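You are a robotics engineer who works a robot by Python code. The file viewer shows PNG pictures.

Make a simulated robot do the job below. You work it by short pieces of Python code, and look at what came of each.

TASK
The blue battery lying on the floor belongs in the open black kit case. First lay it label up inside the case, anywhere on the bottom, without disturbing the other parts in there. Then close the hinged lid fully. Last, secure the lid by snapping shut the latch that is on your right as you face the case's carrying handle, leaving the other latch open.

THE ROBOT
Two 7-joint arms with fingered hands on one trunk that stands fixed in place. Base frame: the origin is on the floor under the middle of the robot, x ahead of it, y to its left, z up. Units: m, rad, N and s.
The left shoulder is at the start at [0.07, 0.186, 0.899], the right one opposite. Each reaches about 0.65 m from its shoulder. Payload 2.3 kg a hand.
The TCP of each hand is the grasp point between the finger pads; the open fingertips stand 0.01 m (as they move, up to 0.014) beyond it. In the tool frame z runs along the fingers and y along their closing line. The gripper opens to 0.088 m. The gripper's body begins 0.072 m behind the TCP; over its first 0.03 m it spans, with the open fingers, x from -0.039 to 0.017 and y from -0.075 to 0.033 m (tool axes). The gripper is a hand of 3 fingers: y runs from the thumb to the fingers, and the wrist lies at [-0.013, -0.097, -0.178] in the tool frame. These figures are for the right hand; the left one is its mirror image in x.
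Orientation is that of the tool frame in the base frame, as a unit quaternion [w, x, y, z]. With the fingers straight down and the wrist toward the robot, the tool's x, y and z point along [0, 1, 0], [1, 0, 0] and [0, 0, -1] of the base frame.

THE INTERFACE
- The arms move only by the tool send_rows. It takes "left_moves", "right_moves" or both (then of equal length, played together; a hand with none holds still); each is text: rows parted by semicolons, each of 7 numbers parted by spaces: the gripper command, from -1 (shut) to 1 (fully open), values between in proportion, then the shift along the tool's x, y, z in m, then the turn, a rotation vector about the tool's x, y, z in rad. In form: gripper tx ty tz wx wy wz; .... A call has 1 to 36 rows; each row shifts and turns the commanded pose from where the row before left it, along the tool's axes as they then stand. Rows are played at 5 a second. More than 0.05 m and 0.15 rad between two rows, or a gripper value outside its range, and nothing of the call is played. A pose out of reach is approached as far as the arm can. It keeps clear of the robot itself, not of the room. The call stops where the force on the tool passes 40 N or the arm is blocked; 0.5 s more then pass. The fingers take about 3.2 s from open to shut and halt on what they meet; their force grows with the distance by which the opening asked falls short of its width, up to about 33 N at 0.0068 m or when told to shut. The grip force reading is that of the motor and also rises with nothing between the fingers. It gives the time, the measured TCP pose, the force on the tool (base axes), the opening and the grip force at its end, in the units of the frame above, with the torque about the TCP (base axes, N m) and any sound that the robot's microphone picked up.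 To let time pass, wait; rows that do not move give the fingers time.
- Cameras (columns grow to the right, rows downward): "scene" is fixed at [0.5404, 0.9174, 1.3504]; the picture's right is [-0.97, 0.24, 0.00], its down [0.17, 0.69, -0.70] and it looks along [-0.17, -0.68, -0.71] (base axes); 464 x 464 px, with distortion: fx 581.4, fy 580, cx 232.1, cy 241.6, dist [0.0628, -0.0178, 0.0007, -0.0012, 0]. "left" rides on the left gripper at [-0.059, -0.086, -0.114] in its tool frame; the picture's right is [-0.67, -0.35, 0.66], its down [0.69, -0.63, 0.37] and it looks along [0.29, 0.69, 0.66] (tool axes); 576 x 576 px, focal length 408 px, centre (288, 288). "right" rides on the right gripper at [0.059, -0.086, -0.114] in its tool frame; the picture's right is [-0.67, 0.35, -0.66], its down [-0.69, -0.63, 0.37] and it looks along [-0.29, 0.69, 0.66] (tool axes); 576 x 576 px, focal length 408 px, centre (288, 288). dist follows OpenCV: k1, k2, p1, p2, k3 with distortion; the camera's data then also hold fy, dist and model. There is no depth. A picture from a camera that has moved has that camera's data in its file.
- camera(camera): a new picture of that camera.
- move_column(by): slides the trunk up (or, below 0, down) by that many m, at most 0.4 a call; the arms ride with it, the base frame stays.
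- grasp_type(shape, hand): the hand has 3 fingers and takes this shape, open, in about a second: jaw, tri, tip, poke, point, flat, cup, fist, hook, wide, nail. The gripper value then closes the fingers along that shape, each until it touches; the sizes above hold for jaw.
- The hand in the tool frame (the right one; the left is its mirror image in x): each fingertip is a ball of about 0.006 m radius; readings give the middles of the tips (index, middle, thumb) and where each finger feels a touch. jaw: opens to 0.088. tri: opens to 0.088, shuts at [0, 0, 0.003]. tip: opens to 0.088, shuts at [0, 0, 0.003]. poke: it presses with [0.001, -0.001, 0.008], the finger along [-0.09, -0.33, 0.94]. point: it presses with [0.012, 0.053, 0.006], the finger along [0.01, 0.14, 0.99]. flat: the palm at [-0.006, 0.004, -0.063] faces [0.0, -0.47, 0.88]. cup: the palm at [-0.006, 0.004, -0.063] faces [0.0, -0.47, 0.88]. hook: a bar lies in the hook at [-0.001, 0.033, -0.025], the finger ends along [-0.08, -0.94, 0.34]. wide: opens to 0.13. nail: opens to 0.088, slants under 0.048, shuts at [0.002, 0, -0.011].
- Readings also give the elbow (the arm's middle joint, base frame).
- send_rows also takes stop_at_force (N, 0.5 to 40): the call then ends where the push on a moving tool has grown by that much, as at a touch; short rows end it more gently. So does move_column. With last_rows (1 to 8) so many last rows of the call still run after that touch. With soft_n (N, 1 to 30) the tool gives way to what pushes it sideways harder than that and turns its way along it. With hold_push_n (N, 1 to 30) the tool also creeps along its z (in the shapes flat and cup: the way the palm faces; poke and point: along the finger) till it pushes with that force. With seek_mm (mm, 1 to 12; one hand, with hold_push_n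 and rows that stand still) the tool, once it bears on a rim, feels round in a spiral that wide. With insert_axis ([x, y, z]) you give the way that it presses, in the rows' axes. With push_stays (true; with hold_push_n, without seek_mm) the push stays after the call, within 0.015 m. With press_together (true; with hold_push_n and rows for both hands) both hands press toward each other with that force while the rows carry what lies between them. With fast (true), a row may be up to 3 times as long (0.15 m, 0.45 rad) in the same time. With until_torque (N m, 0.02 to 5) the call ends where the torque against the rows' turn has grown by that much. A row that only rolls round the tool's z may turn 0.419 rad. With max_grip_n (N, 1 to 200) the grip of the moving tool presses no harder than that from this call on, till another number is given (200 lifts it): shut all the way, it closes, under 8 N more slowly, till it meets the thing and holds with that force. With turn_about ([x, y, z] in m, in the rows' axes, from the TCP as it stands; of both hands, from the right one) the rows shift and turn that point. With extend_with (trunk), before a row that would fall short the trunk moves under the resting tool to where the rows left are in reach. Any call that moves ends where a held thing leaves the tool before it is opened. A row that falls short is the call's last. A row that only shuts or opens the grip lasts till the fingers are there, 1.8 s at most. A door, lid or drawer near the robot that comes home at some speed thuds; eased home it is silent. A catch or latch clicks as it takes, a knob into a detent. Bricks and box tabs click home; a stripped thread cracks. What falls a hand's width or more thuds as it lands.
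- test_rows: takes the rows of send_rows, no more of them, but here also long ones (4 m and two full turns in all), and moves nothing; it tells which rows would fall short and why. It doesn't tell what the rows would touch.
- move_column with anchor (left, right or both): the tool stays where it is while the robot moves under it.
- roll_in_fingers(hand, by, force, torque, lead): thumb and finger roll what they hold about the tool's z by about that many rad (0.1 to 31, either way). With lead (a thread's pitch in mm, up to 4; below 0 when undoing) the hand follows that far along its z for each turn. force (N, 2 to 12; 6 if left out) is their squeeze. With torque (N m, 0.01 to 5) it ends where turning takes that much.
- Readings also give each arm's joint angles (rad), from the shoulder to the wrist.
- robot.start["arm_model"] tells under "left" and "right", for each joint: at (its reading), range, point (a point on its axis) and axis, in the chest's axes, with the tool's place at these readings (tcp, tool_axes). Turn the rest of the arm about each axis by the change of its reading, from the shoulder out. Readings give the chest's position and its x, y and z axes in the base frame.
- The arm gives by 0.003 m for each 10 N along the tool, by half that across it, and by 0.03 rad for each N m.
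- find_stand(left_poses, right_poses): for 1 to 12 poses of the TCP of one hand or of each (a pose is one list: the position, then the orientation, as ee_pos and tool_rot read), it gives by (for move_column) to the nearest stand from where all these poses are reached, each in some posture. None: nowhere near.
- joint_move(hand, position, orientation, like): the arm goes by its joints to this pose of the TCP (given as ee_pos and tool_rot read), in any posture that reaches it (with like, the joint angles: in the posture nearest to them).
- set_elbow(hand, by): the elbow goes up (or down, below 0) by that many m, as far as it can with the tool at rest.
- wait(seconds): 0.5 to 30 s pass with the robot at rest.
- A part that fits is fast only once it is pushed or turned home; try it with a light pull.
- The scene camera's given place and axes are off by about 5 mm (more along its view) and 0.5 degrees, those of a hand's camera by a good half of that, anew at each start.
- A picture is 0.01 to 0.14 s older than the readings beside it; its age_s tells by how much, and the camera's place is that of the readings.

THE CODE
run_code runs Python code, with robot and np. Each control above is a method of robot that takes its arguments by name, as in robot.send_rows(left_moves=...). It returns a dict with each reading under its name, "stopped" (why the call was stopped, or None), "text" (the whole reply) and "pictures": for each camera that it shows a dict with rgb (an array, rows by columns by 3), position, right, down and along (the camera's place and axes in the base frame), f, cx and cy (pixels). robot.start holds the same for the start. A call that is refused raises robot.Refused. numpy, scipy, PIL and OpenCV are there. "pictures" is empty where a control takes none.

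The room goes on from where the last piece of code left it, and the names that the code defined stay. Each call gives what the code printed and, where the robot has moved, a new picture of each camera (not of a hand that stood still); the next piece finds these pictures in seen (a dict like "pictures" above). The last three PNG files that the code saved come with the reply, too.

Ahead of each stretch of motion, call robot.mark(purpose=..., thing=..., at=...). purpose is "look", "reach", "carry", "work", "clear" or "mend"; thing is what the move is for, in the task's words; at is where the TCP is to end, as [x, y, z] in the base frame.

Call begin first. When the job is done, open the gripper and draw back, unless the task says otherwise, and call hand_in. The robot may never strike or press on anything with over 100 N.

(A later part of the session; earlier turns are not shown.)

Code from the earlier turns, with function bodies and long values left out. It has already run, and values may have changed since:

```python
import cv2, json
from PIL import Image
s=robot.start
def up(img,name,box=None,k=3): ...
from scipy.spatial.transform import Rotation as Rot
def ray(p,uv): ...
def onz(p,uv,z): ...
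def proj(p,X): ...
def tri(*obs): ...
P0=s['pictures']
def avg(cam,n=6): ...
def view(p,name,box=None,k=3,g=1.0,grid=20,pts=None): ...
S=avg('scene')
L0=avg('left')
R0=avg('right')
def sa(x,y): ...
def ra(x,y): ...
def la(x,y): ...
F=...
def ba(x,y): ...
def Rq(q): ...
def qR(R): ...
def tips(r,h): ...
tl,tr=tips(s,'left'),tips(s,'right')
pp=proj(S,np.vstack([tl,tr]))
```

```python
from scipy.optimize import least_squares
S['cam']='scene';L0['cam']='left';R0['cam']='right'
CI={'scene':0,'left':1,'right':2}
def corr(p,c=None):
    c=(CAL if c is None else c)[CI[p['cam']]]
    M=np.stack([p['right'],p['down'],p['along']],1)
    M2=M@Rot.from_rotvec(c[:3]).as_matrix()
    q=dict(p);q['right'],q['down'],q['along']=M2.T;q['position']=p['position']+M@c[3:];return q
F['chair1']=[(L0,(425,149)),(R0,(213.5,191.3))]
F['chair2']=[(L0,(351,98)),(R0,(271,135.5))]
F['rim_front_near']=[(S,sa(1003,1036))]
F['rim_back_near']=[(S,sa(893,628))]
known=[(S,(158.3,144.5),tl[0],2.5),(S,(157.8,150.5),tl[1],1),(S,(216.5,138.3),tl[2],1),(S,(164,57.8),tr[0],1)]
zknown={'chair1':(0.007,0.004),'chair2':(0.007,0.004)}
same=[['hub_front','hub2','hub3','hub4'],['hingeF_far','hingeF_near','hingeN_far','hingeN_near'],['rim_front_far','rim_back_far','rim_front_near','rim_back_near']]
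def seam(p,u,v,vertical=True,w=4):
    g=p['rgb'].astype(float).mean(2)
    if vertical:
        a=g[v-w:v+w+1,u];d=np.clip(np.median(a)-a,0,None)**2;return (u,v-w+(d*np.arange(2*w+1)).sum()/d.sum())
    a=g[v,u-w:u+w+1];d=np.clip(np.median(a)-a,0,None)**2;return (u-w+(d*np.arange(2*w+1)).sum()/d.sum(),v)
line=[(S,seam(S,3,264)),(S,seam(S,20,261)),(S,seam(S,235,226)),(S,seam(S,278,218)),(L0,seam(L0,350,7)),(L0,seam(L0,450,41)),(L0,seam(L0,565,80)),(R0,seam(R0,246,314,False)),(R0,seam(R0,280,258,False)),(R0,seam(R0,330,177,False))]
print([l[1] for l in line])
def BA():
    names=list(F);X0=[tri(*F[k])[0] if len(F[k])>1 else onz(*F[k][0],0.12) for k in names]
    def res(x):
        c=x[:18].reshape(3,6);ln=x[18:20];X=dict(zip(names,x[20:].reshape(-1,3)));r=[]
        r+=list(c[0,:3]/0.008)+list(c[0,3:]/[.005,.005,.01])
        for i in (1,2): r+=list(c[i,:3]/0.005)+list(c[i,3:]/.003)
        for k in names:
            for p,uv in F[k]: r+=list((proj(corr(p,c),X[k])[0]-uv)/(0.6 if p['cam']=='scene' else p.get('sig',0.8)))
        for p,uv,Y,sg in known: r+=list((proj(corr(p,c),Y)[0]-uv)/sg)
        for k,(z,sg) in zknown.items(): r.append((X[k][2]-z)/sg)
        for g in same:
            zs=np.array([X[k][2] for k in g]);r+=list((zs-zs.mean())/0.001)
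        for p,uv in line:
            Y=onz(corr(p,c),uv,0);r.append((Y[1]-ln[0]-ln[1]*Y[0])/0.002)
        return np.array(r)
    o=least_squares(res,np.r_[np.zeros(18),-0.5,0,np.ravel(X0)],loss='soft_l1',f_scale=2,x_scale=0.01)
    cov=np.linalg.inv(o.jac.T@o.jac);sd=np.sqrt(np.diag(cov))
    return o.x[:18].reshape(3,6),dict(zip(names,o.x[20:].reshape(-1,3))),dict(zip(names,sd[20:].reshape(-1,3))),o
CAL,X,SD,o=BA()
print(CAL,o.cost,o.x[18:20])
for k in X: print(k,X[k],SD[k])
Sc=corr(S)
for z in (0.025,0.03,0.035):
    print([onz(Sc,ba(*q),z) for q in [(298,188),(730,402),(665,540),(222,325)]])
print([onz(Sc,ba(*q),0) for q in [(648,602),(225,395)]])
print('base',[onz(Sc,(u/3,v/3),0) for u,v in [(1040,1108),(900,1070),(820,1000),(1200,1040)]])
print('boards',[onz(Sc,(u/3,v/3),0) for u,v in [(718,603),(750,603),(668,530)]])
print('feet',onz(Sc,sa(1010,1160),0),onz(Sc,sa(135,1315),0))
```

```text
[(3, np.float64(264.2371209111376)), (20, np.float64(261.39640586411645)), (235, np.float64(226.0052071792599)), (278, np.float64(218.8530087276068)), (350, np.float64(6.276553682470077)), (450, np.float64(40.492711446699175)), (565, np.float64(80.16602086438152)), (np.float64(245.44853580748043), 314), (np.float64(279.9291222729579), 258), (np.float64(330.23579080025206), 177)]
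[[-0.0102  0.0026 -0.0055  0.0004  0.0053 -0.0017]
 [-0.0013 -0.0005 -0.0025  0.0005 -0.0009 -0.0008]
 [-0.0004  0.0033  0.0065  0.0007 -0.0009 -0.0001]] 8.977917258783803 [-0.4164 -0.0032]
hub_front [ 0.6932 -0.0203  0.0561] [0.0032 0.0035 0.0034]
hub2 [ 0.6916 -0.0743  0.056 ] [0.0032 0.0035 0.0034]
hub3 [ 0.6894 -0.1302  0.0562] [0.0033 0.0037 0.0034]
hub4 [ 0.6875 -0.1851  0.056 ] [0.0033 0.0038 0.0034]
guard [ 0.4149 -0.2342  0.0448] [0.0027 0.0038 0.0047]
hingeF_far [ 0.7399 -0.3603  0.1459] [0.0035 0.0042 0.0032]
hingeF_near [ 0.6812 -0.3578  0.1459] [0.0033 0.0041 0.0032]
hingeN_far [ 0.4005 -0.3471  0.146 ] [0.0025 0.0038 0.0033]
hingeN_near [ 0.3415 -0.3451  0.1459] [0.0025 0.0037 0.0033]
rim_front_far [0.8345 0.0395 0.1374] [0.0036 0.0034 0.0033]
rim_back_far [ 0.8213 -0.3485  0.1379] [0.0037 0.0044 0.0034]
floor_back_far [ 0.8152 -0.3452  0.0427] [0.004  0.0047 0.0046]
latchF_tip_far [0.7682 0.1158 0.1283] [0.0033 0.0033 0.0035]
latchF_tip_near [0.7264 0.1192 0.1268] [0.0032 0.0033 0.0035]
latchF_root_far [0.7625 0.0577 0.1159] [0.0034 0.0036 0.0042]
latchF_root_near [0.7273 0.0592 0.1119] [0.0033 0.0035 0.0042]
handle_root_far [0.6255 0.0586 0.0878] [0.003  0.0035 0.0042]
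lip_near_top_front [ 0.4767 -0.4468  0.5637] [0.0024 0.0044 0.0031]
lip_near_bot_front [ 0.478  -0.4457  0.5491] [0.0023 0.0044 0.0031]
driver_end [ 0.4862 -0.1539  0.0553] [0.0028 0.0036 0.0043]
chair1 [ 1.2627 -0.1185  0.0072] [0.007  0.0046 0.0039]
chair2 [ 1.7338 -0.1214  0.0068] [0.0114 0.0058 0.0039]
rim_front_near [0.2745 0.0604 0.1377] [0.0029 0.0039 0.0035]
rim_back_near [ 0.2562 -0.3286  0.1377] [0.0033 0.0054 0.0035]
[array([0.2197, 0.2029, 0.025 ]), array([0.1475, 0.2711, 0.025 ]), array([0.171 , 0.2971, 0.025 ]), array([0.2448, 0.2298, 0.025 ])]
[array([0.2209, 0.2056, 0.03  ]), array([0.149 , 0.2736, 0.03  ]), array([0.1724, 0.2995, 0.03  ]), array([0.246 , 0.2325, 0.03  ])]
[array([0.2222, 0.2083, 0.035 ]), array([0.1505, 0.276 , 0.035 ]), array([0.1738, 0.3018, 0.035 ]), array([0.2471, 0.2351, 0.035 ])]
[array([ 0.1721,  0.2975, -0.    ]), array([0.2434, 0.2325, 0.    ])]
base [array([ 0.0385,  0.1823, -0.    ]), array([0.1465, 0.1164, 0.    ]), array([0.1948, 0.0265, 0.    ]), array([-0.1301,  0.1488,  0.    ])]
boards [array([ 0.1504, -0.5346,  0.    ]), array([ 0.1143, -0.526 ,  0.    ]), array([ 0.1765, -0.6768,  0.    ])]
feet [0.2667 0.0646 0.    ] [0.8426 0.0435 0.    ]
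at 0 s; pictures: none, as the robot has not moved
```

```python
AM=s['arm_model']
def fk(h,q,chest):
    m=AM[h];R=np.eye(3);t=np.zeros(3);pts=[]
    for i in range(7):
        p=np.array(m['point'][i]);pts.append(R@p+t+chest)
        Ri=Rot.from_rotvec(np.array(m['axis'][i])*(q[i]-m['at'][i])).as_matrix()
        t=R@(p-Ri@p)+t;R=R@Ri
    return R@m['tcp']+t+chest,R@np.array(m['tool_axes']).T,np.array(pts)
def ik(h,p,R,chest,q0,w=0.002):
    lo,hi=np.array(AM[h]['range']).T
    def f(q):
        a,b,_=fk(h,q,chest);return np.r_[a-p,0.2*Rot.from_matrix(b@R.T).as_rotvec(),w*(q-q0)]
    o=least_squares(f,np.clip(q0,lo+.011,hi-.011),bounds=(lo+.01,hi-.01));return o.x,np.linalg.norm(o.fun[:6])
def down(yaw):
    c,s_=np.cos(np.radians(yaw)),np.sin(np.radians(yaw));return np.array([[-s_,c,0],[c,s_,0],[0,0,-1]]).T
def pose(p,R): return [float(v) for v in p]+qR(R)
for nm,p,R in [('g+47',[.197,.253,.015],down(46.7)),('g-133',[.197,.253,.015],down(-133.3)),('pl-45',[.41,-.05,.055],down(-45)),('pl-70',[.41,-.05,.055],down(-70)),('pl-92',[.40,-.06,.055],down(-92))]:
    print(nm,robot.find_stand(left_poses=[pose(p,R)])['text'])
    for cz in (0.499,0.445):
        q,e=ik('left',np.array(p),R,np.array([.004,0,cz]),np.array(s['left_joint angles']));print('  ',cz,q,round(e,4),fk('left',q,np.array([.004,0,cz]))[2][3])
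```

```text
g+47 by: None
   0.499 [1.0145 0.0409 0.0138 1.7974 0.4429 1.2985 0.54  ] 0.0001 [0.2532 0.1952 0.3593]
   0.445 [1.1911 0.0395 0.002  2.1119 0.4302 1.4213 0.6045] 0.0001 [0.2749 0.1952 0.3396]
g-133 by: -0.4
   0.499 [ 1.0764  0.0249 -0.6037  1.2082 -1.7663  1.0923 -0.4862] 0.0001 [0.2632 0.2049 0.3746]
   0.445 [ 1.341   0.0336 -0.5395  1.5448 -1.8691  1.0237 -0.6057] 0.0001 [0.2887 0.2057 0.3745]
pl-45 by: -0.4
   0.499 [ 1.2556 -0.3268  0.2266  0.8857 -0.2777  0.1741 -0.3438] 0.0001 [0.2685 0.1078 0.4117]
   0.445 [ 1.5551 -0.3521  0.2424  1.2375 -0.2001  0.2611 -0.3011] 0.0001 [0.2833 0.1021 0.4201]
pl-70 by: None
   0.499 [ 1.1261 -0.3914 -0.2163  0.5188 -1.846   0.4863  1.2323] 0.0008 [0.2541 0.1034 0.3876]
   0.445 [ 1.3756 -0.0608  0.6792  1.0112 -0.2805 -0.167  -1.0954] 0.0001 [0.2906 0.1579 0.3841]
pl-92 by: None
   0.499 [ 0.9878 -0.3914 -0.5803  0.2115 -1.8477  0.7842  1.2658] 0.0146 [0.2412 0.1105 0.3644]
   0.445 [ 1.2942 -0.196   0.5692  0.647   0.0819 -0.6108 -1.6539] 0.0003 [0.2793 0.1295 0.3665]
at 0 s; pictures: scene
```

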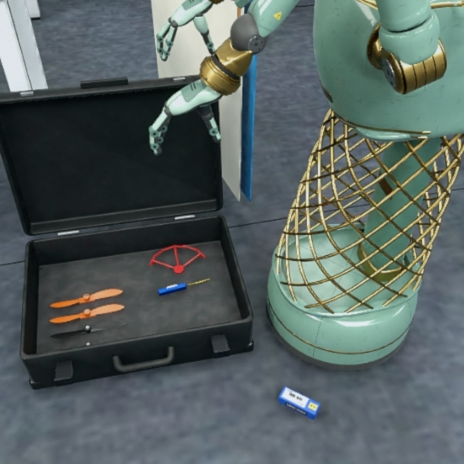

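```python
a=-0.038;U=np.array([np.cos(a),np.sin(a),0]);V=np.array([-np.sin(a),np.cos(a),0]);Z=np.array([0,0,1.])
H=np.array([0.541,-0.3526,0.144])
def cf(P): d=np.array(P)-H;return np.array([d@U,d@V,d[2]])
for k in X: print(k,cf(X[k]))
def edge(*obs):
    A=[];b=[]
    for p,uv in obs:
        o,r=ray(corr(p),uv);o=cf(o)[1:];d=np.array([r@V,r[2]]);n=np.array([-d[1],d[0]])/np.linalg.norm(d);A.append(n);b.append(n@o)
    y=np.linalg.lstsq(np.array(A),np.array(b),rcond=None)[0]
    return y,round(np.hypot(*y),4),round(np.degrees(np.arctan2(y[1],y[0])),2)
print('lid rim inner',edge((S,sa(560,128)),(R0,ra(957,1080))))
print('lid rim outer',edge((S,sa(560,113)),(R0,ra(982,1080))))
print('lid top outer',edge((S,sa(560,78)),(R0,ra(1075,1080))))
view(S,'a.png',(60,60,230,110),8,0.5,10)
view(R0,'b.png',(300,410,420,576),8,0.5,10)
view(S,'c.png',(190,300,270,370),14,0.5,10)
```

```text
hub_front [ 0.1395  0.3378 -0.0879]
hub2 [ 0.1399  0.2838 -0.088 ]
hub3 [ 0.1398  0.2278 -0.0878]
hub4 [ 0.1401  0.173  -0.088 ]
guard [-0.1305  0.1135 -0.0992]
hingeF_far [ 0.199  -0.0001  0.0019]
hingeF_near [0.1403 0.0001 0.0019]
hingeN_far [-0.1406  0.0001  0.002 ]
hingeN_near [-0.1997 -0.0001  0.0019]
rim_front_far [ 0.2784  0.403  -0.0066]
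rim_back_far [ 0.28    0.0148 -0.0061]
floor_back_far [ 0.2737  0.0178 -0.1013]
latchF_tip_far [ 0.2092  0.4767 -0.0157]
latchF_tip_near [ 0.1674  0.4785 -0.0172]
latchF_root_far [ 0.2058  0.4185 -0.0281]
latchF_root_near [ 0.1705  0.4186 -0.0321]
handle_root_far [ 0.0688  0.4141 -0.0562]
lip_near_top_front [-0.0607 -0.0966  0.4197]
lip_near_bot_front [-0.0594 -0.0954  0.4051]
driver_end [-0.0624  0.1965 -0.0887]
chair1 [ 0.7123  0.2614 -0.1368]
chair2 [ 1.1832  0.2764 -0.1372]
rim_front_near [-0.282   0.4026 -0.0063]
rim_back_near [-0.2855  0.0132 -0.0063]
lid rim inner (array([-0.0706,  0.3948]), np.float64(0.401), np.float64(100.13))
lid rim outer (array([-0.0723,  0.4044]), np.float64(0.4108), np.float64(100.13))
lid top outer (array([-0.1114,  0.4065]), np.float64(0.4214), np.float64(105.32))
at 0 s; pictures: a.png, b.png, c.png
```

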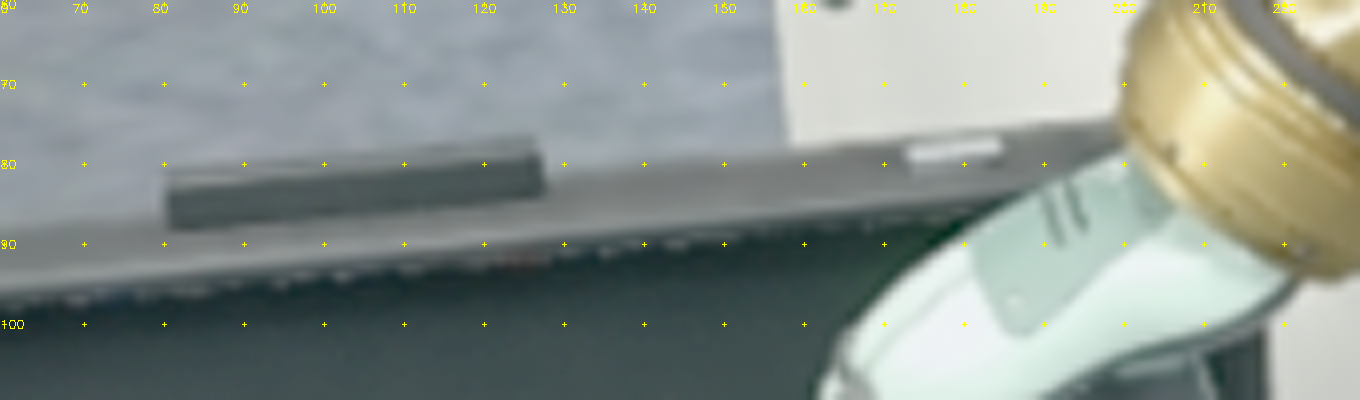

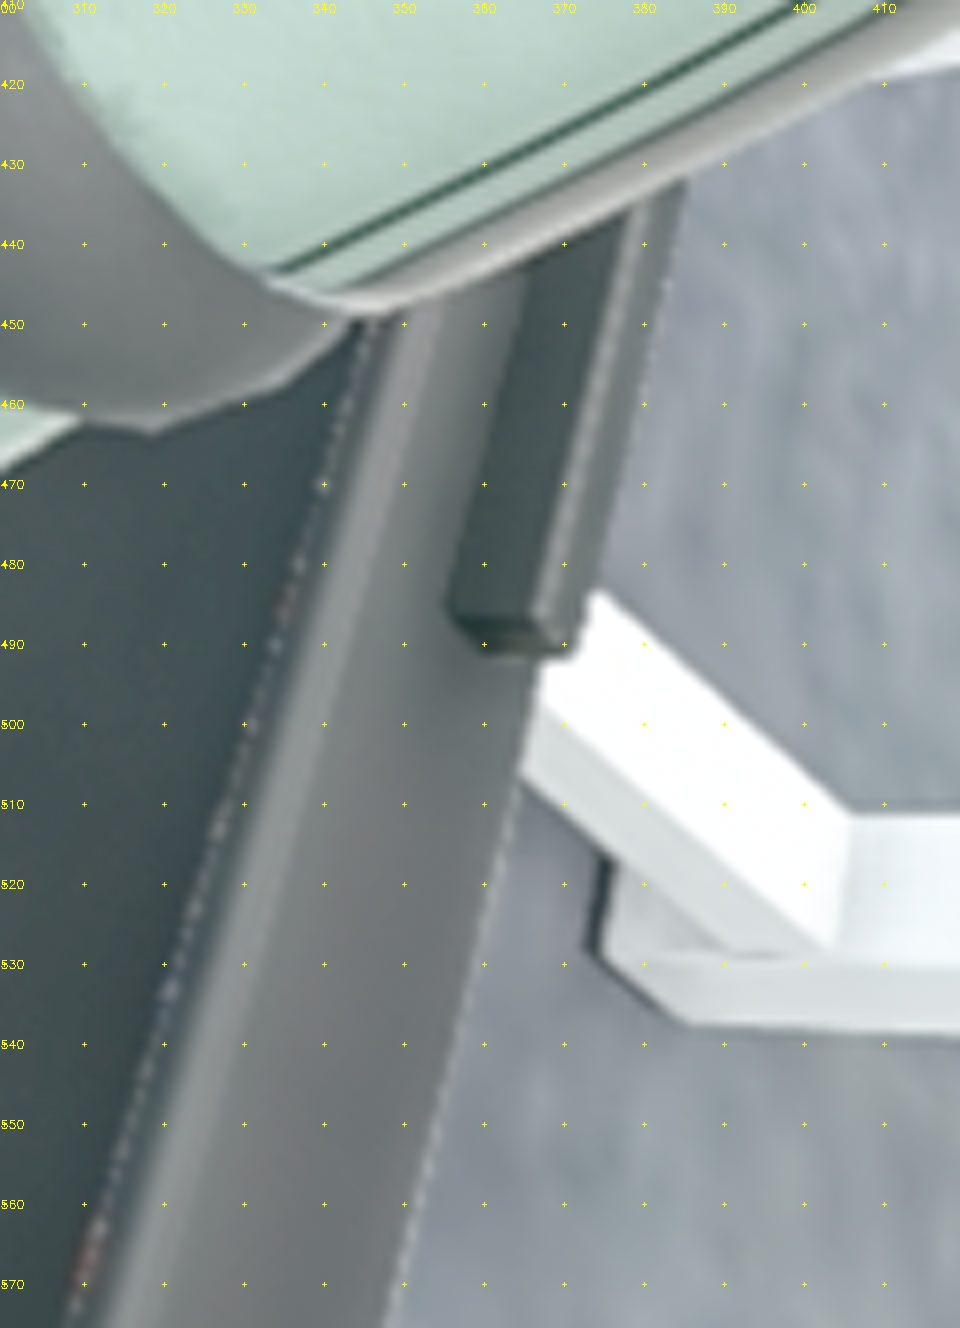

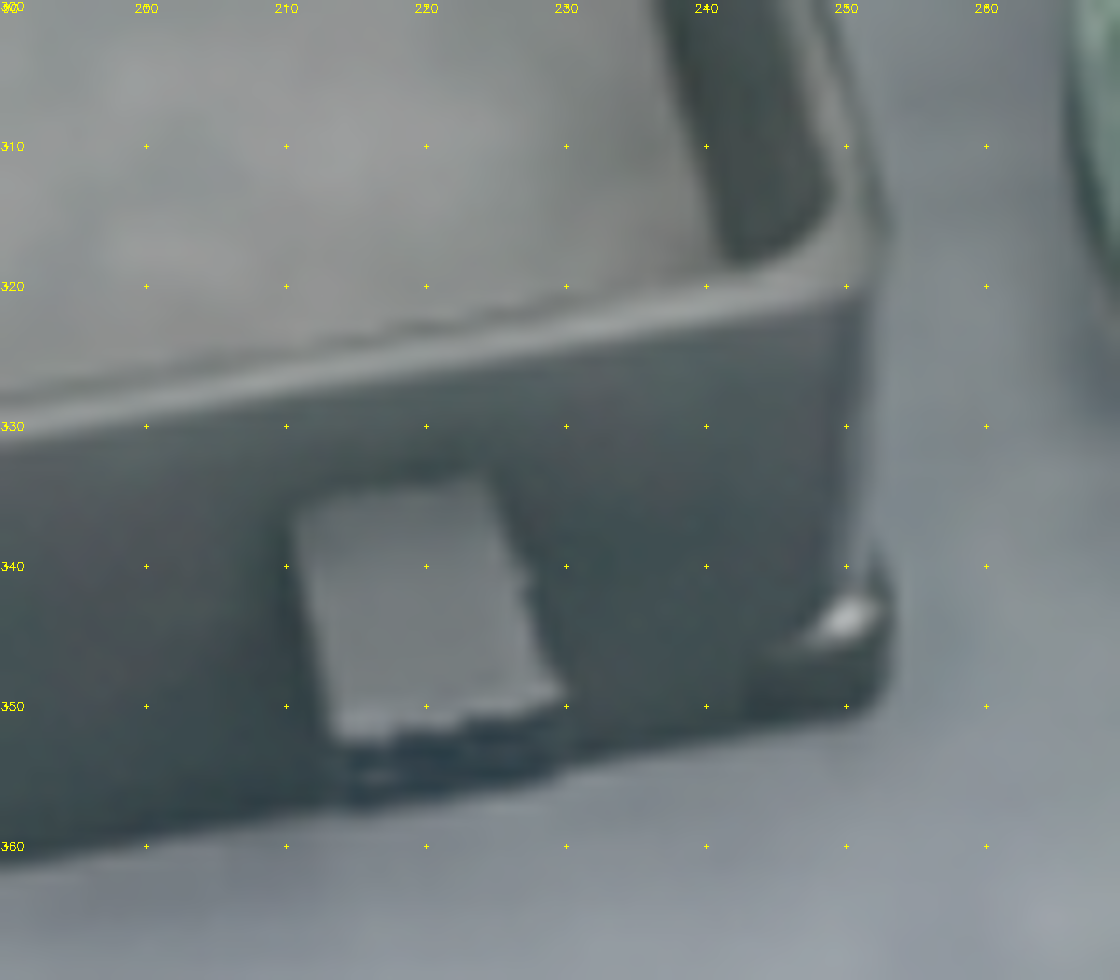

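```python
from scipy.spatial.transform import Slerp, RotationSpline
from scipy.interpolate import CubicSpline, PchipInterpolator
last=s
def cur(h): return np.array(last[h+'_ee_pos']),Rq(last[h+'_tool_rot'])
def rows_from(p0,R0_,seq):
    out=[];p,R=p0,R0_
    for pn,Rn,g in seq:
        d=R.T@(np.array(pn)-p);w=Rot.from_matrix(R.T@Rn).as_rotvec()
        out.append(' '.join('%.5f'%v for v in [g,*d,*w]));p,R=np.array(pn),Rn
    return '; '.join(out)
def steps(txt):
    a=np.array([[float(v) for v in r.split()] for r in txt.split(';')]);return len(a),np.linalg.norm(a[:,1:4],axis=1).max().round(4),np.linalg.norm(a[:,4:],axis=1).max().round(4)
def ease(n,k=0.2):
    t=(np.arange(n)+.5)/n;v=np.minimum(1,np.minimum(t,1-t)/k+0.15);return np.cumsum(v)/v.sum()
def bez(P,t):
    P=[np.array(p,float) for p in P]
    while len(P)>1: P=[(1-t)*a+t*b for a,b in zip(P,P[1:])]
    return P[0]
def gw(w): return float(np.clip(w/0.088*2-1,-1,1))
def show(r,h):
    print('stopped:',r['stopped'])
    print('\n'.join(l for l in r['text'].split('\n') if not l.startswith({'left':'right_','right':'left_','both':'zzz'}[h])))
robot.mark(purpose='reach',thing='blue battery',at=[0.197,0.253,0.015])
last=robot.move_column(by=-0.4);show(last,'both')
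p0,Rs=cur('left')
seq=[(bez([p0,[0.36,0.30,0.27],[0.21,0.265,0.17],[0.197,0.253,0.085]],t),down(-133.3*t),gw(0.088-0.016*t)) for t in ease(21)]
rw=rows_from(p0,Rs,seq);print(steps(rw));print(robot.test_rows(left_moves=rw)['text'])
```

```text
stopped: None
t: 5.3
left_ee_pos: [0.4227, 0.1447, 0.3798]
left_tool_rot: [-0.001, 0.707, 0.707, 0.001]
left_contact_force: [0.0, 0.3, 0.2]
left_ft_torque: [-0.04, -0.02, -0.01]
left_width: 0.0874
left_finger_force: 0.0
left_shape: jaw
left_fingertips: [[-0.0044, 0.0493, 0.0021], [0.0093, 0.0502, 0.0037], [-0.0003, -0.0494, 0.0015]]
left_joint angles: [2.787, -0.113, 0.056, 2.079, 0.227, -0.058, -0.101]
left_elbow: [0.1706, 0.1605, 0.7057]
right_ee_pos: [0.3616, -0.1738, 0.3641]
right_tool_rot: [-0.001, 0.707, 0.707, -0.001]
right_contact_force: [0.2, 0.2, 0.2]
right_ft_torque: [0.0, 0.01, -0.01]
right_width: 0.0878
right_finger_force: 0.1
right_shape: jaw
right_fingertips: [[0.005, 0.0485, 0.002], [-0.0092, 0.0496, 0.003], [0.0003, -0.0501, 0.0013]]
right_joint angles: [2.918, -0.016, -0.003, 2.424, -0.075, 0.155, 0.086]
right_elbow: [0.144, -0.1806, 0.719]
trunk travel left (down, up): [-0.057, 0.783]
chest position: [0.0031, -0.0001, 0.4989]
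chest axes: [[1.0, 0.0, -0.0036], [0.0, 1.0, 0.0003], [0.0036, -0.0003, 1.0]]
(21, np.float64(0.0289), np.float64(0.1292))
every row is in reach
left fingertips at the last pose, as now bent (base frame): [[0.16, 0.22, 0.082], [0.169, 0.21, 0.082], [0.231, 0.289, 0.083]]
at 5 s; pictures: scene, right, left
```

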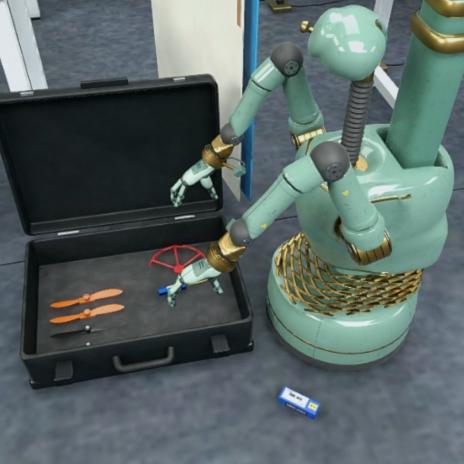

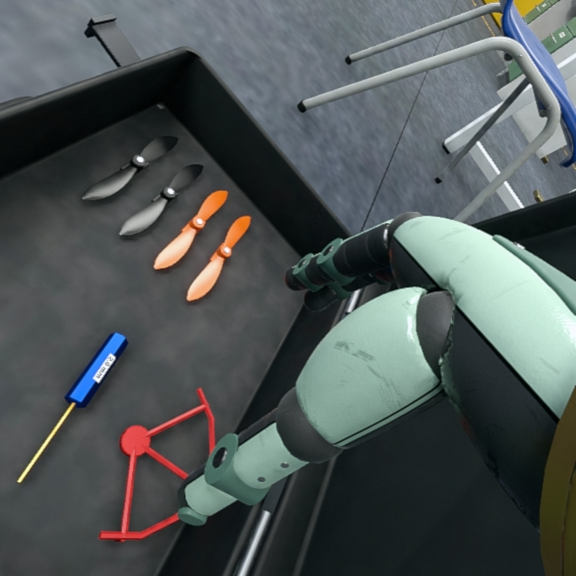

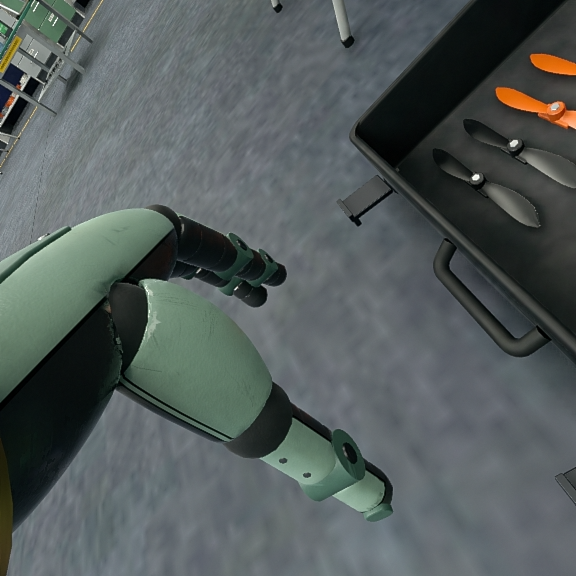

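```python
def snap(cam,n=5):
    p=avg(cam,n);p['cam']=cam;return p
S1=snap('scene');L1=snap('left');R1=snap('right');st1=last
view(L1,'a.png',(260,0,576,520),3,0.55)
view(R1,'b.png',(0,0,400,576),2.5,0.55)
view(S1,'c.png',(130,60,270,320),5,0.6,10,proj(corr(S1),np.vstack([tips(last,'left'),tips(last,'right')])))
```

```text
at 5 s; pictures: a.png, b.png, c.png
```

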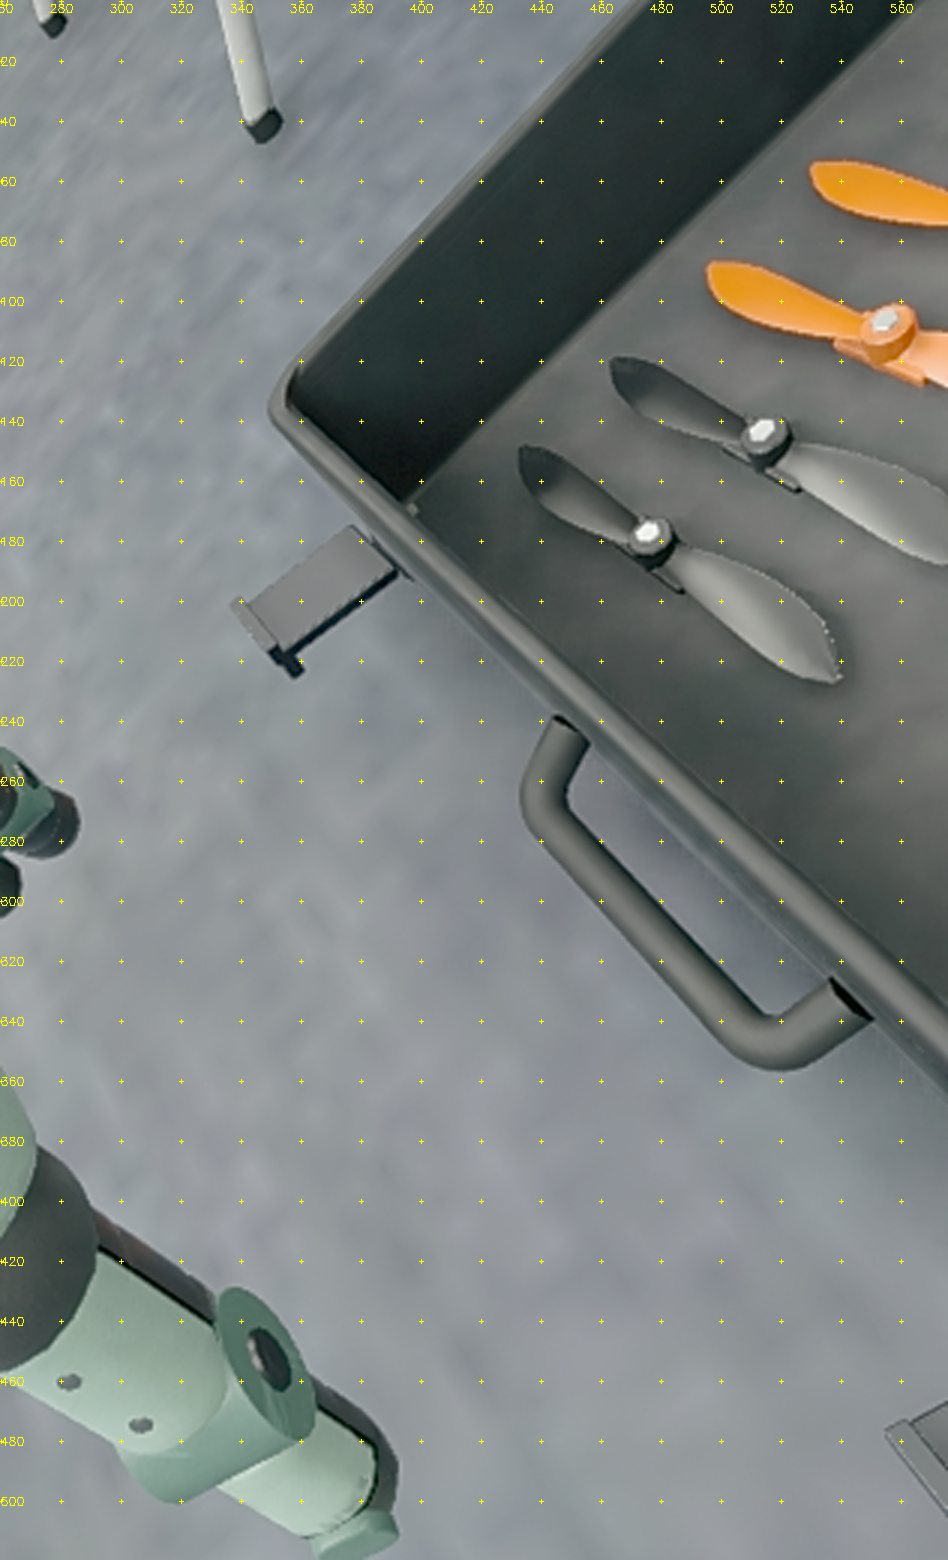

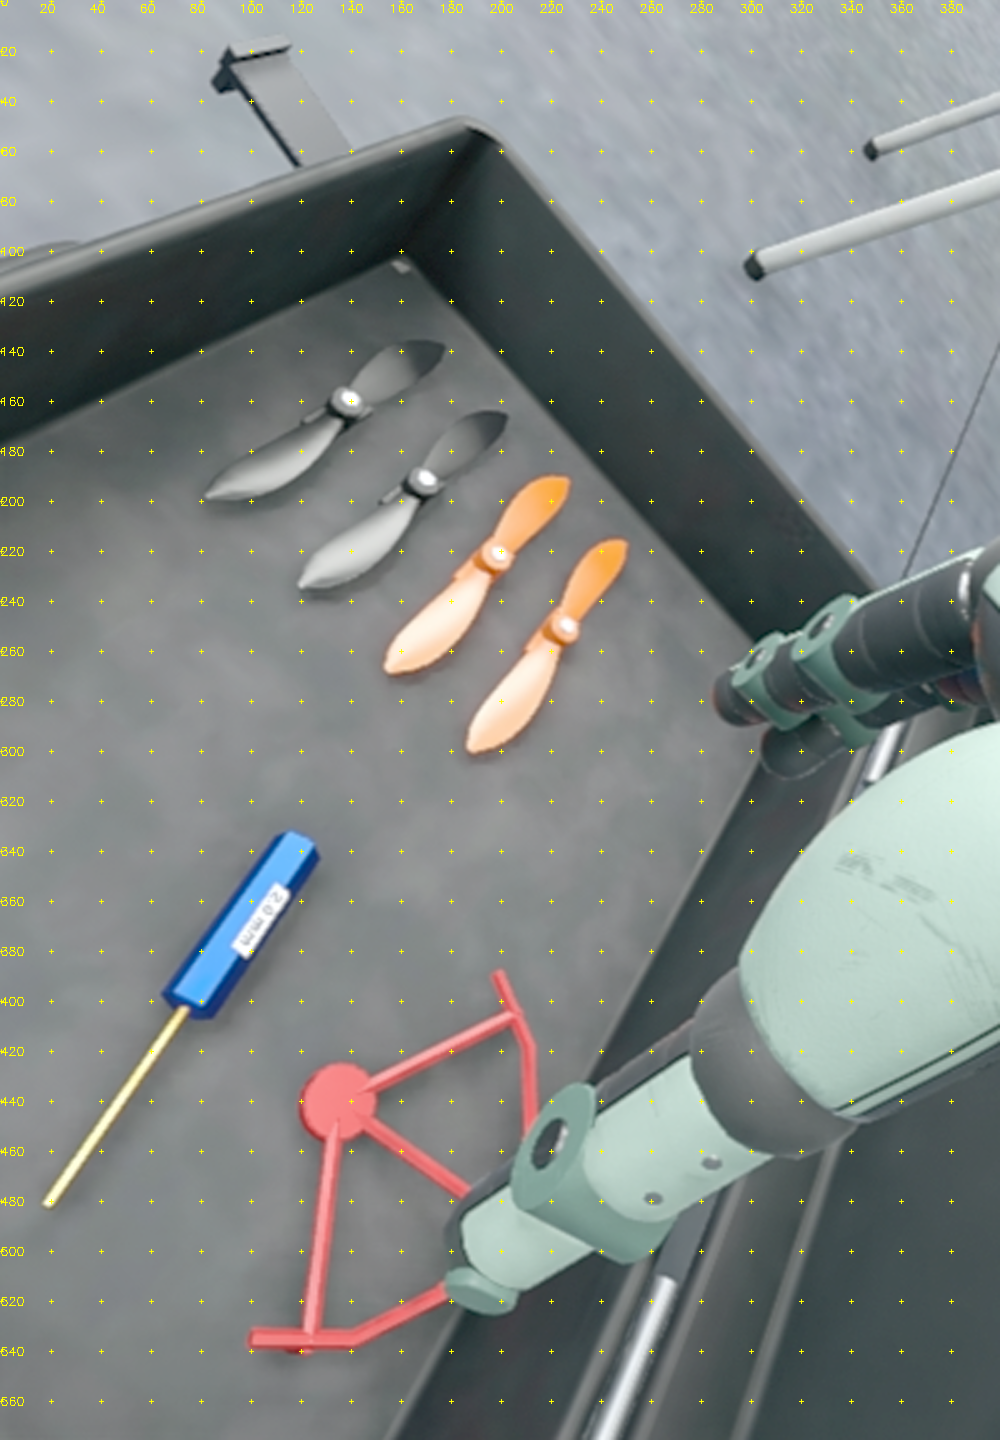

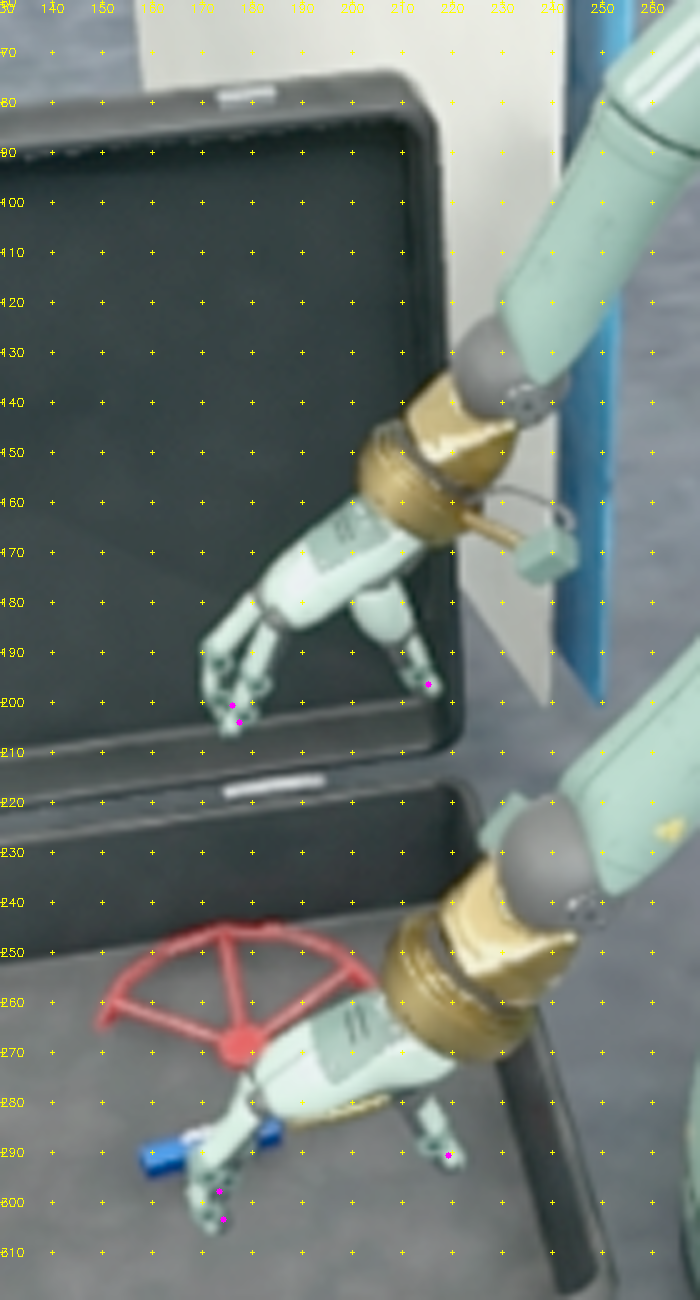

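```python
def l1(x,y): return (x/3+260-.33,y/3-.33)
def r1(x,y): return (x/2.5-.3,y/2.5-.3)
F['hub_front']+=[(L1,l1(647,531)),(R1,r1(350,398))]
F['hub2']+=[(L1,l1(762,430)),(R1,r1(426,478))]
F['hub3']+=[(L1,l1(885,321)),(R1,r1(498,553))]
F['hub4']+=[(R1,r1(566,625))]
F['guard']+=[(R1,r1(340,1102))]
F['hingeF_near']+=[(R1,r1(873,781))]
F['hingeN_far']+=[(R1,r1(666,1280))]
F['chair1']+=[(L1,l1(264,125)),(R1,r1(755,266))]
F['chair2']+=[(L1,l1(54,25)),(R1,r1(871,149))]
F['rim_front_far']+=[(L1,l1(279,408)),(R1,r1(470,121))]
F['latchF_tip_far']+=[(L1,l1(231,602)),(R1,r1(287,36))]
F['latchF_tip_near']+=[(L1,l1(269,652)),(R1,r1(228,46))]
F['latchF_root_far']+=[(L1,l1(353,527))]
F['latchF_root_near']+=[(L1,l1(394,567))]
F['handle_root_far']+=[(L1,l1(572,730))]
F['handle_root_near']=[(L1,l1(852,1000)),(S,sa(684,1150))]
F['driver_tip']=[(R1,r1(47,1205)),(S,sa(840,876))]
F['floor_front_far']=[(R1,r1(402,265)),(L1,l1(412,509)),(L0,la(320,663)),(R0,ra(236,172))]
F['latchN_tip_far']=[(L1,l1(886,1434)),(S,(213.3,352.6))]
t1l,t1r=tips(last,'left'),tips(last,'right')
known+=[(S,(173.6,303.3),t1l[1],1),(S,(218.8,290.6),t1l[2],1),(S,(177,204),t1r[0],1),(S,(215,196.4),t1r[2],1)]
CAL,X,SD,o=BA();print(CAL,o.cost)
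for k in X: print(k,X[k],cf(X[k]),SD[k])
Sc=corr(S)
B=np.array([onz(Sc,ba(*q),0.028) for q in [(298,188),(730,402),(665,540),(222,325)]]);bc=B.mean(0);print(B,bc)
seq=[(bez([p0,[0.36,0.30,0.27],[bc[0]+.012,bc[1]+.012,0.17],[bc[0],bc[1],0.075]],t),down(-133.3*t),gw(0.088-0.02*t)) for t in ease(21)]
rw=rows_from(p0,Rs,seq);print(steps(rw))
assert np.linalg.norm(bc[:2]-[.197,.253])<0.012
last=robot.send_rows(left_moves=rw);show(last,'left')
```

```text
[[-0.0103  0.0039 -0.0076 -0.0007  0.0046  0.0006]
 [-0.0023  0.0014 -0.0032  0.001   0.0008  0.0022]
 [-0.0016  0.0008  0.0049  0.001  -0.0022 -0.0001]] 25.96542918066682
hub_front [ 0.6912 -0.0194  0.0572] [ 0.1374  0.3387 -0.0868] [0.0019 0.0021 0.002 ]
hub2 [ 0.6893 -0.0739  0.0568] [ 0.1376  0.2842 -0.0872] [0.0019 0.0022 0.002 ]
hub3 [ 0.6871 -0.1289  0.0569] [ 0.1375  0.2291 -0.0871] [0.0019 0.0022 0.0021]
hub4 [ 0.6851 -0.1837  0.0567] [ 0.1376  0.1743 -0.0873] [0.002  0.0024 0.0021]
guard [ 0.4131 -0.234   0.0449] [-0.1323  0.1136 -0.0991] [0.0017 0.0024 0.0036]
hingeF_far [ 0.7382 -0.3588  0.1459] [0.1973 0.0013 0.0019] [0.0023 0.003  0.0023]
hingeF_near [ 0.6796 -0.3569  0.1459] [0.1387 0.001  0.0019] [0.0022 0.0027 0.0022]
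hingeN_far [ 0.3988 -0.3461  0.1457] [-0.1424  0.0011  0.0017] [0.0017 0.0025 0.0023]
hingeN_near [ 0.3405 -0.3446  0.1459] [-0.2007  0.0004  0.0019] [0.0018 0.0025 0.0023]
rim_front_far [0.8299 0.0425 0.1383] [ 0.2737  0.4058 -0.0057] [0.0024 0.0023 0.0021]
rim_back_far [ 0.8191 -0.3464  0.1386] [ 0.2776  0.0168 -0.0054] [0.0024 0.0031 0.0023]
floor_back_far [ 0.8128 -0.3433  0.0434] [ 0.2713  0.0196 -0.1006] [0.0028 0.0036 0.004 ]
latchF_tip_far [0.7653 0.1171 0.1309] [ 0.2063  0.4778 -0.0131] [0.002  0.0021 0.0019]
latchF_tip_near [0.724  0.1195 0.131 ] [ 0.1649  0.4788 -0.013 ] [0.002  0.0021 0.002 ]
latchF_root_far [0.76   0.0586 0.1154] [ 0.2032  0.4192 -0.0286] [0.0021 0.0022 0.0024]
latchF_root_near [0.7248 0.06   0.1137] [ 0.168   0.4193 -0.0303] [0.0021 0.0022 0.0024]
handle_root_far [0.6232 0.0593 0.0877] [ 0.0665  0.4147 -0.0563] [0.0019 0.002  0.0027]
lip_near_top_front [ 0.4766 -0.445   0.5643] [-0.0609 -0.0948  0.4203] [0.002  0.0037 0.0029]
lip_near_bot_front [ 0.4779 -0.4439  0.5498] [-0.0596 -0.0937  0.4058] [0.002  0.0035 0.0029]
driver_end [ 0.4844 -0.1528  0.0565] [-0.0641  0.1975 -0.0875] [0.0018 0.0025 0.0036]
chair1 [ 1.2583 -0.1175  0.0073] [ 0.7079  0.2622 -0.1367] [0.005  0.0034 0.0028]
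chair2 [ 1.7257 -0.1185  0.0071] [ 1.1749  0.279  -0.1369] [0.008  0.0046 0.003 ]
rim_front_near [0.2731 0.0602 0.1384] [-0.2834  0.4023 -0.0056] [0.0021 0.0029 0.0024]
rim_back_near [ 0.2552 -0.328   0.1384] [-0.2865  0.0138 -0.0056] [0.0025 0.0039 0.0024]
handle_root_near [0.4839 0.0638 0.0885] [-0.0729  0.4139 -0.0555] [0.0017 0.0019 0.0031]
driver_tip [ 0.332  -0.1692  0.0511] [-0.2158  0.1753 -0.0929] [0.0015 0.0022 0.0039]
floor_front_far [0.8204 0.0293 0.041 ] [ 0.2647  0.3923 -0.103 ] [0.0031 0.0023 0.003 ]
latchN_tip_far [0.3865 0.1324 0.1298] [-0.1728  0.4787 -0.0142] [0.0015 0.0018 0.003 ]
[[0.2186 0.2035 0.028 ]
 [0.1465 0.2713 0.028 ]
 [0.1699 0.2973 0.028 ]
 [0.2436 0.2304 0.028 ]] [0.1946 0.2506 0.028 ]
(21, np.float64(0.0289), np.float64(0.1292))
stopped: None
t: 9.9
left_ee_pos: [0.1952, 0.2501, 0.0756]
left_tool_rot: [0.003, 0.929, -0.37, 0.0]
left_contact_force: [-0.2, 0.2, -0.6]
left_ft_torque: [0.02, 0.0, 0.03]
left_width: 0.0667
left_finger_force: 0.0
left_shape: jaw
left_fingertips: [[-0.0048, 0.0401, 0.0033], [0.0093, 0.0413, 0.0034], [0.0005, -0.0412, 0.0029]]
left_joint angles: [1.37, 0.925, 0.536, 1.585, -0.661, -0.67, -2.492]
left_elbow: [0.2071, 0.3622, 0.4503]
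left joints allow a turn about the tool's z of: [3.142, -1.222]
trunk travel left (down, up): [-0.057, 0.783]
chest position: [0.0016, 0.0002, 0.5003]
chest axes: [[1.0, 0.0, -0.0033], [0.0, 1.0, -0.0014], [0.0033, 0.0014, 1.0]]
at 10 s; pictures: scene, left
```

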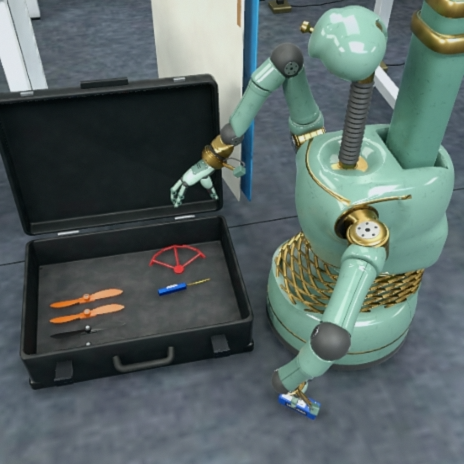

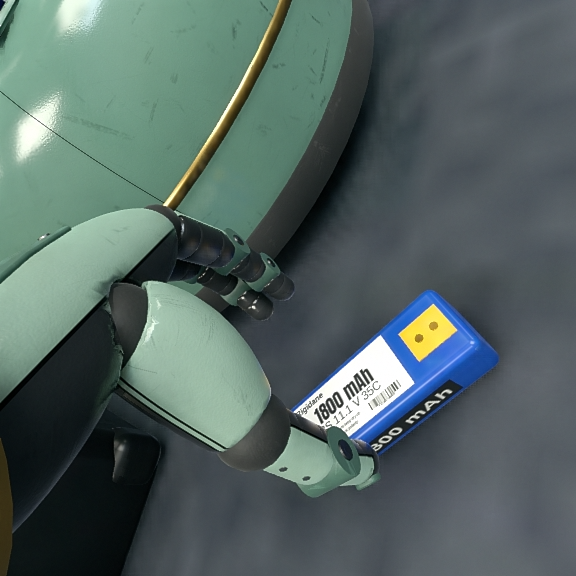

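```python
L2=snap('left');L2c=corr(L2)
B0=B.copy();B0[:,2]=0
view(L2,'a.png',(270,270,520,500),5,0.8,20,proj(L2c,np.vstack([B,B0])))
print(tri((L2c,(427,332.5)),(Sc,ba(636,437))))
print(tri((L2c,(381,335.5)),(Sc,ba(590,347))))
print(tri((L2c,(414.5,383)),(Sc,ba(530,457))))
```

```text
(array([0.2125, 0.3511, 0.1846]), [0.0002, 0.0002])
(array([0.1754, 0.2604, 0.0425]), [0.0008, 0.0008])
(array([0.1925, 0.2762, 0.0357]), [0.001, 0.001])
at 10 s; pictures: a.png
```

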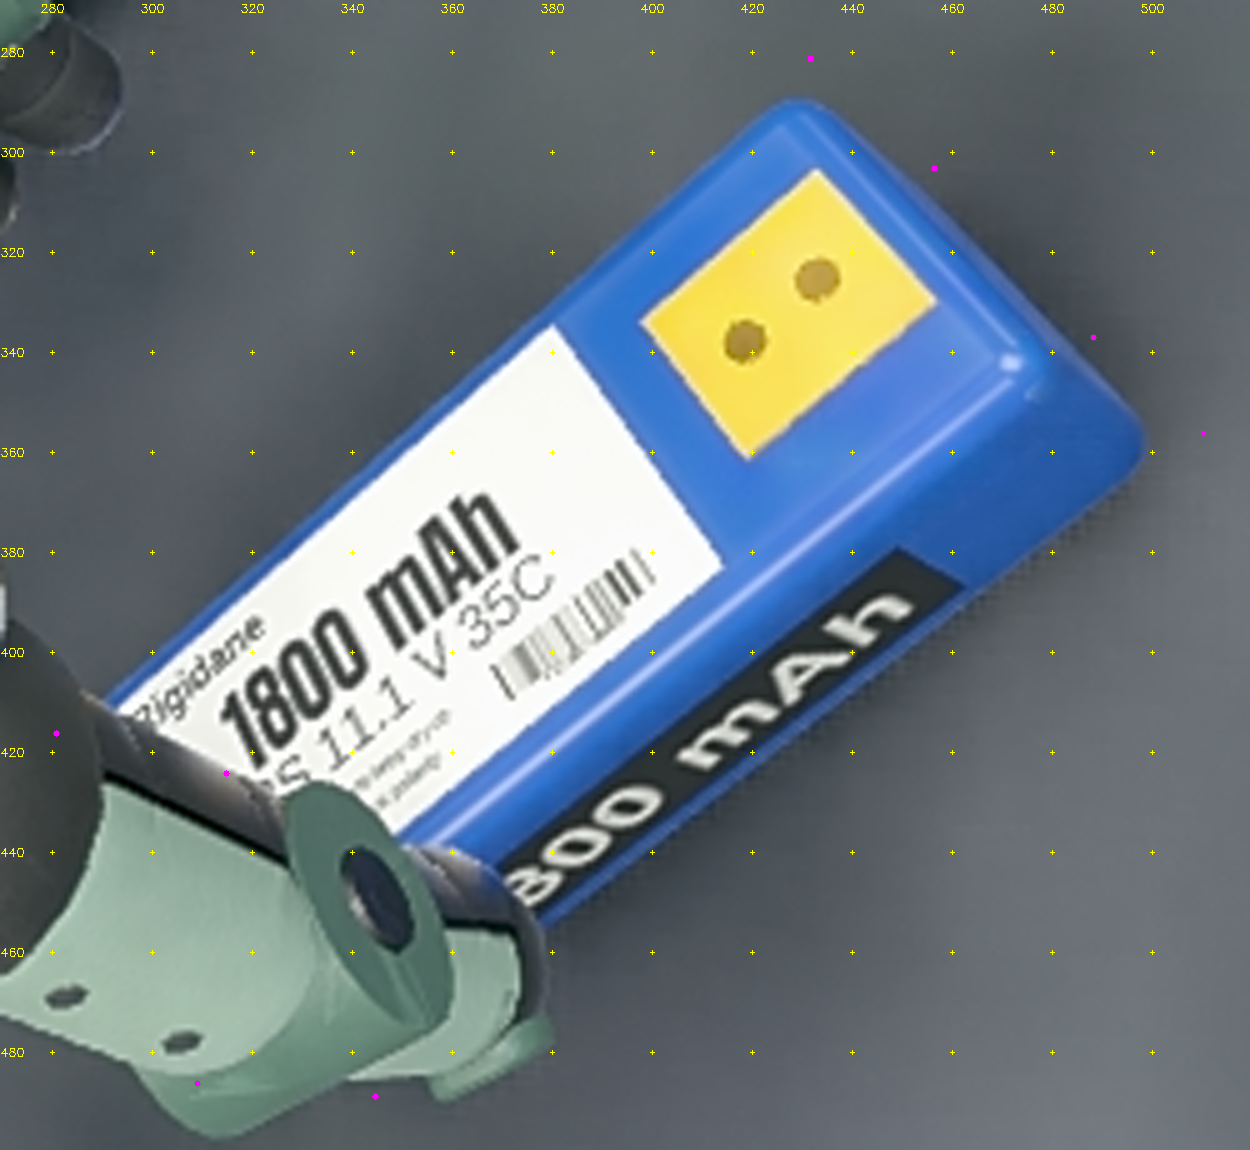

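```python
def l2(x,y): return (x/5+270-.4,y/5+270-.4)
p0,Rs=cur('left')
for nm,q,z in [('far top a',(105,692),.027),('far top b',(760,115),.027),('near bot a',(545,930),.001),('near bot b',(1130,478),.001),('end top',(900,195),.027),('label c1',(553,325),.028),('label c2',(724,568),.028),('label edge',(398,833),.028),('end bot',(1130,405),.002)]:
    print(nm,Rs.T@(onz(L2c,l2(*q),z)-p0))
print([Rs.T@(b-p0) for b in B])
```

```text
far top a [0.0424 0.018  0.0488]
far top b [-0.0435  0.0176  0.0486]
near bot a [ 0.0237 -0.017   0.0746]
near bot b [-0.0441 -0.0169  0.0744]
end top [-0.0476  0.0028  0.0485]
label c1 [-0.0175  0.0149  0.0476]
label c2 [-0.0174 -0.013   0.0475]
label edge [ 0.0198 -0.013   0.0476]
end bot [-0.0483 -0.0124  0.0734]
[array([0.0489, 0.0175, 0.0478]), array([-0.0501,  0.0178,  0.0476]), array([-0.0509, -0.0171,  0.0474]), array([ 0.0486, -0.0192,  0.0476])]
at 10 s; pictures: none, as the robot has not moved
```

```python
gp=np.array([0.1948,0.2500,0.0165]);Rg=down(-133.3)
seq=[(p0+(gp-p0)*t,Rg,gw(0.068-0.014*t)) for t in ease(5,0.3)]+[(gp,Rg,-1)]*2
rw=rows_from(p0,Rs,seq);print(steps(rw));print(robot.test_rows(left_moves=rw)['text'])
last=robot.send_rows(left_moves=rw,max_grip_n=15);show(last,'left')
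```

```text
(7, np.float64(0.0149), np.float64(0.0064))
every row is in reach
left fingertips at the last pose, as now bent (base frame): [[0.163, 0.225, 0.012], [0.173, 0.215, 0.012], [0.222, 0.281, 0.013]]
stopped: None
t: 13.0
left_ee_pos: [0.1949, 0.2515, 0.0135]
left_tool_rot: [-0.001, 0.93, -0.366, 0.0]
left_contact_force: [0.2, -0.7, 0.8]
left_mean force: [-0.3, 0.09, 0.06]
left_ft_torque: [0.01, -0.01, 0.01]
left_width: 0.0313
left_finger_force: 14.9
left_shape: jaw
left_fingertips: [[-0.0054, 0.0198, 0.0028], [0.0091, 0.0205, 0.0032], [0.0003, -0.0228, 0.0019]]
left_touch: [[-0.0046, 0.017, 0.0031], [0.0106, 0.0173, 0.003], [0.0003, -0.0195, 0.0016]]
left_joint angles: [1.033, 0.782, 0.717, 1.223, -0.525, -0.703, -2.667]
left_elbow: [0.2109, 0.3365, 0.3979]
left joints allow a turn about the tool's z of: [2.443, -1.396]
trunk travel left (down, up): [-0.057, 0.783]
chest position: [0.0016, 0.0002, 0.5003]
chest axes: [[1.0, 0.0, -0.0034], [0.0, 1.0, -0.0014], [0.0034, 0.0014, 1.0]]
at 13 s; pictures: scene, left
```

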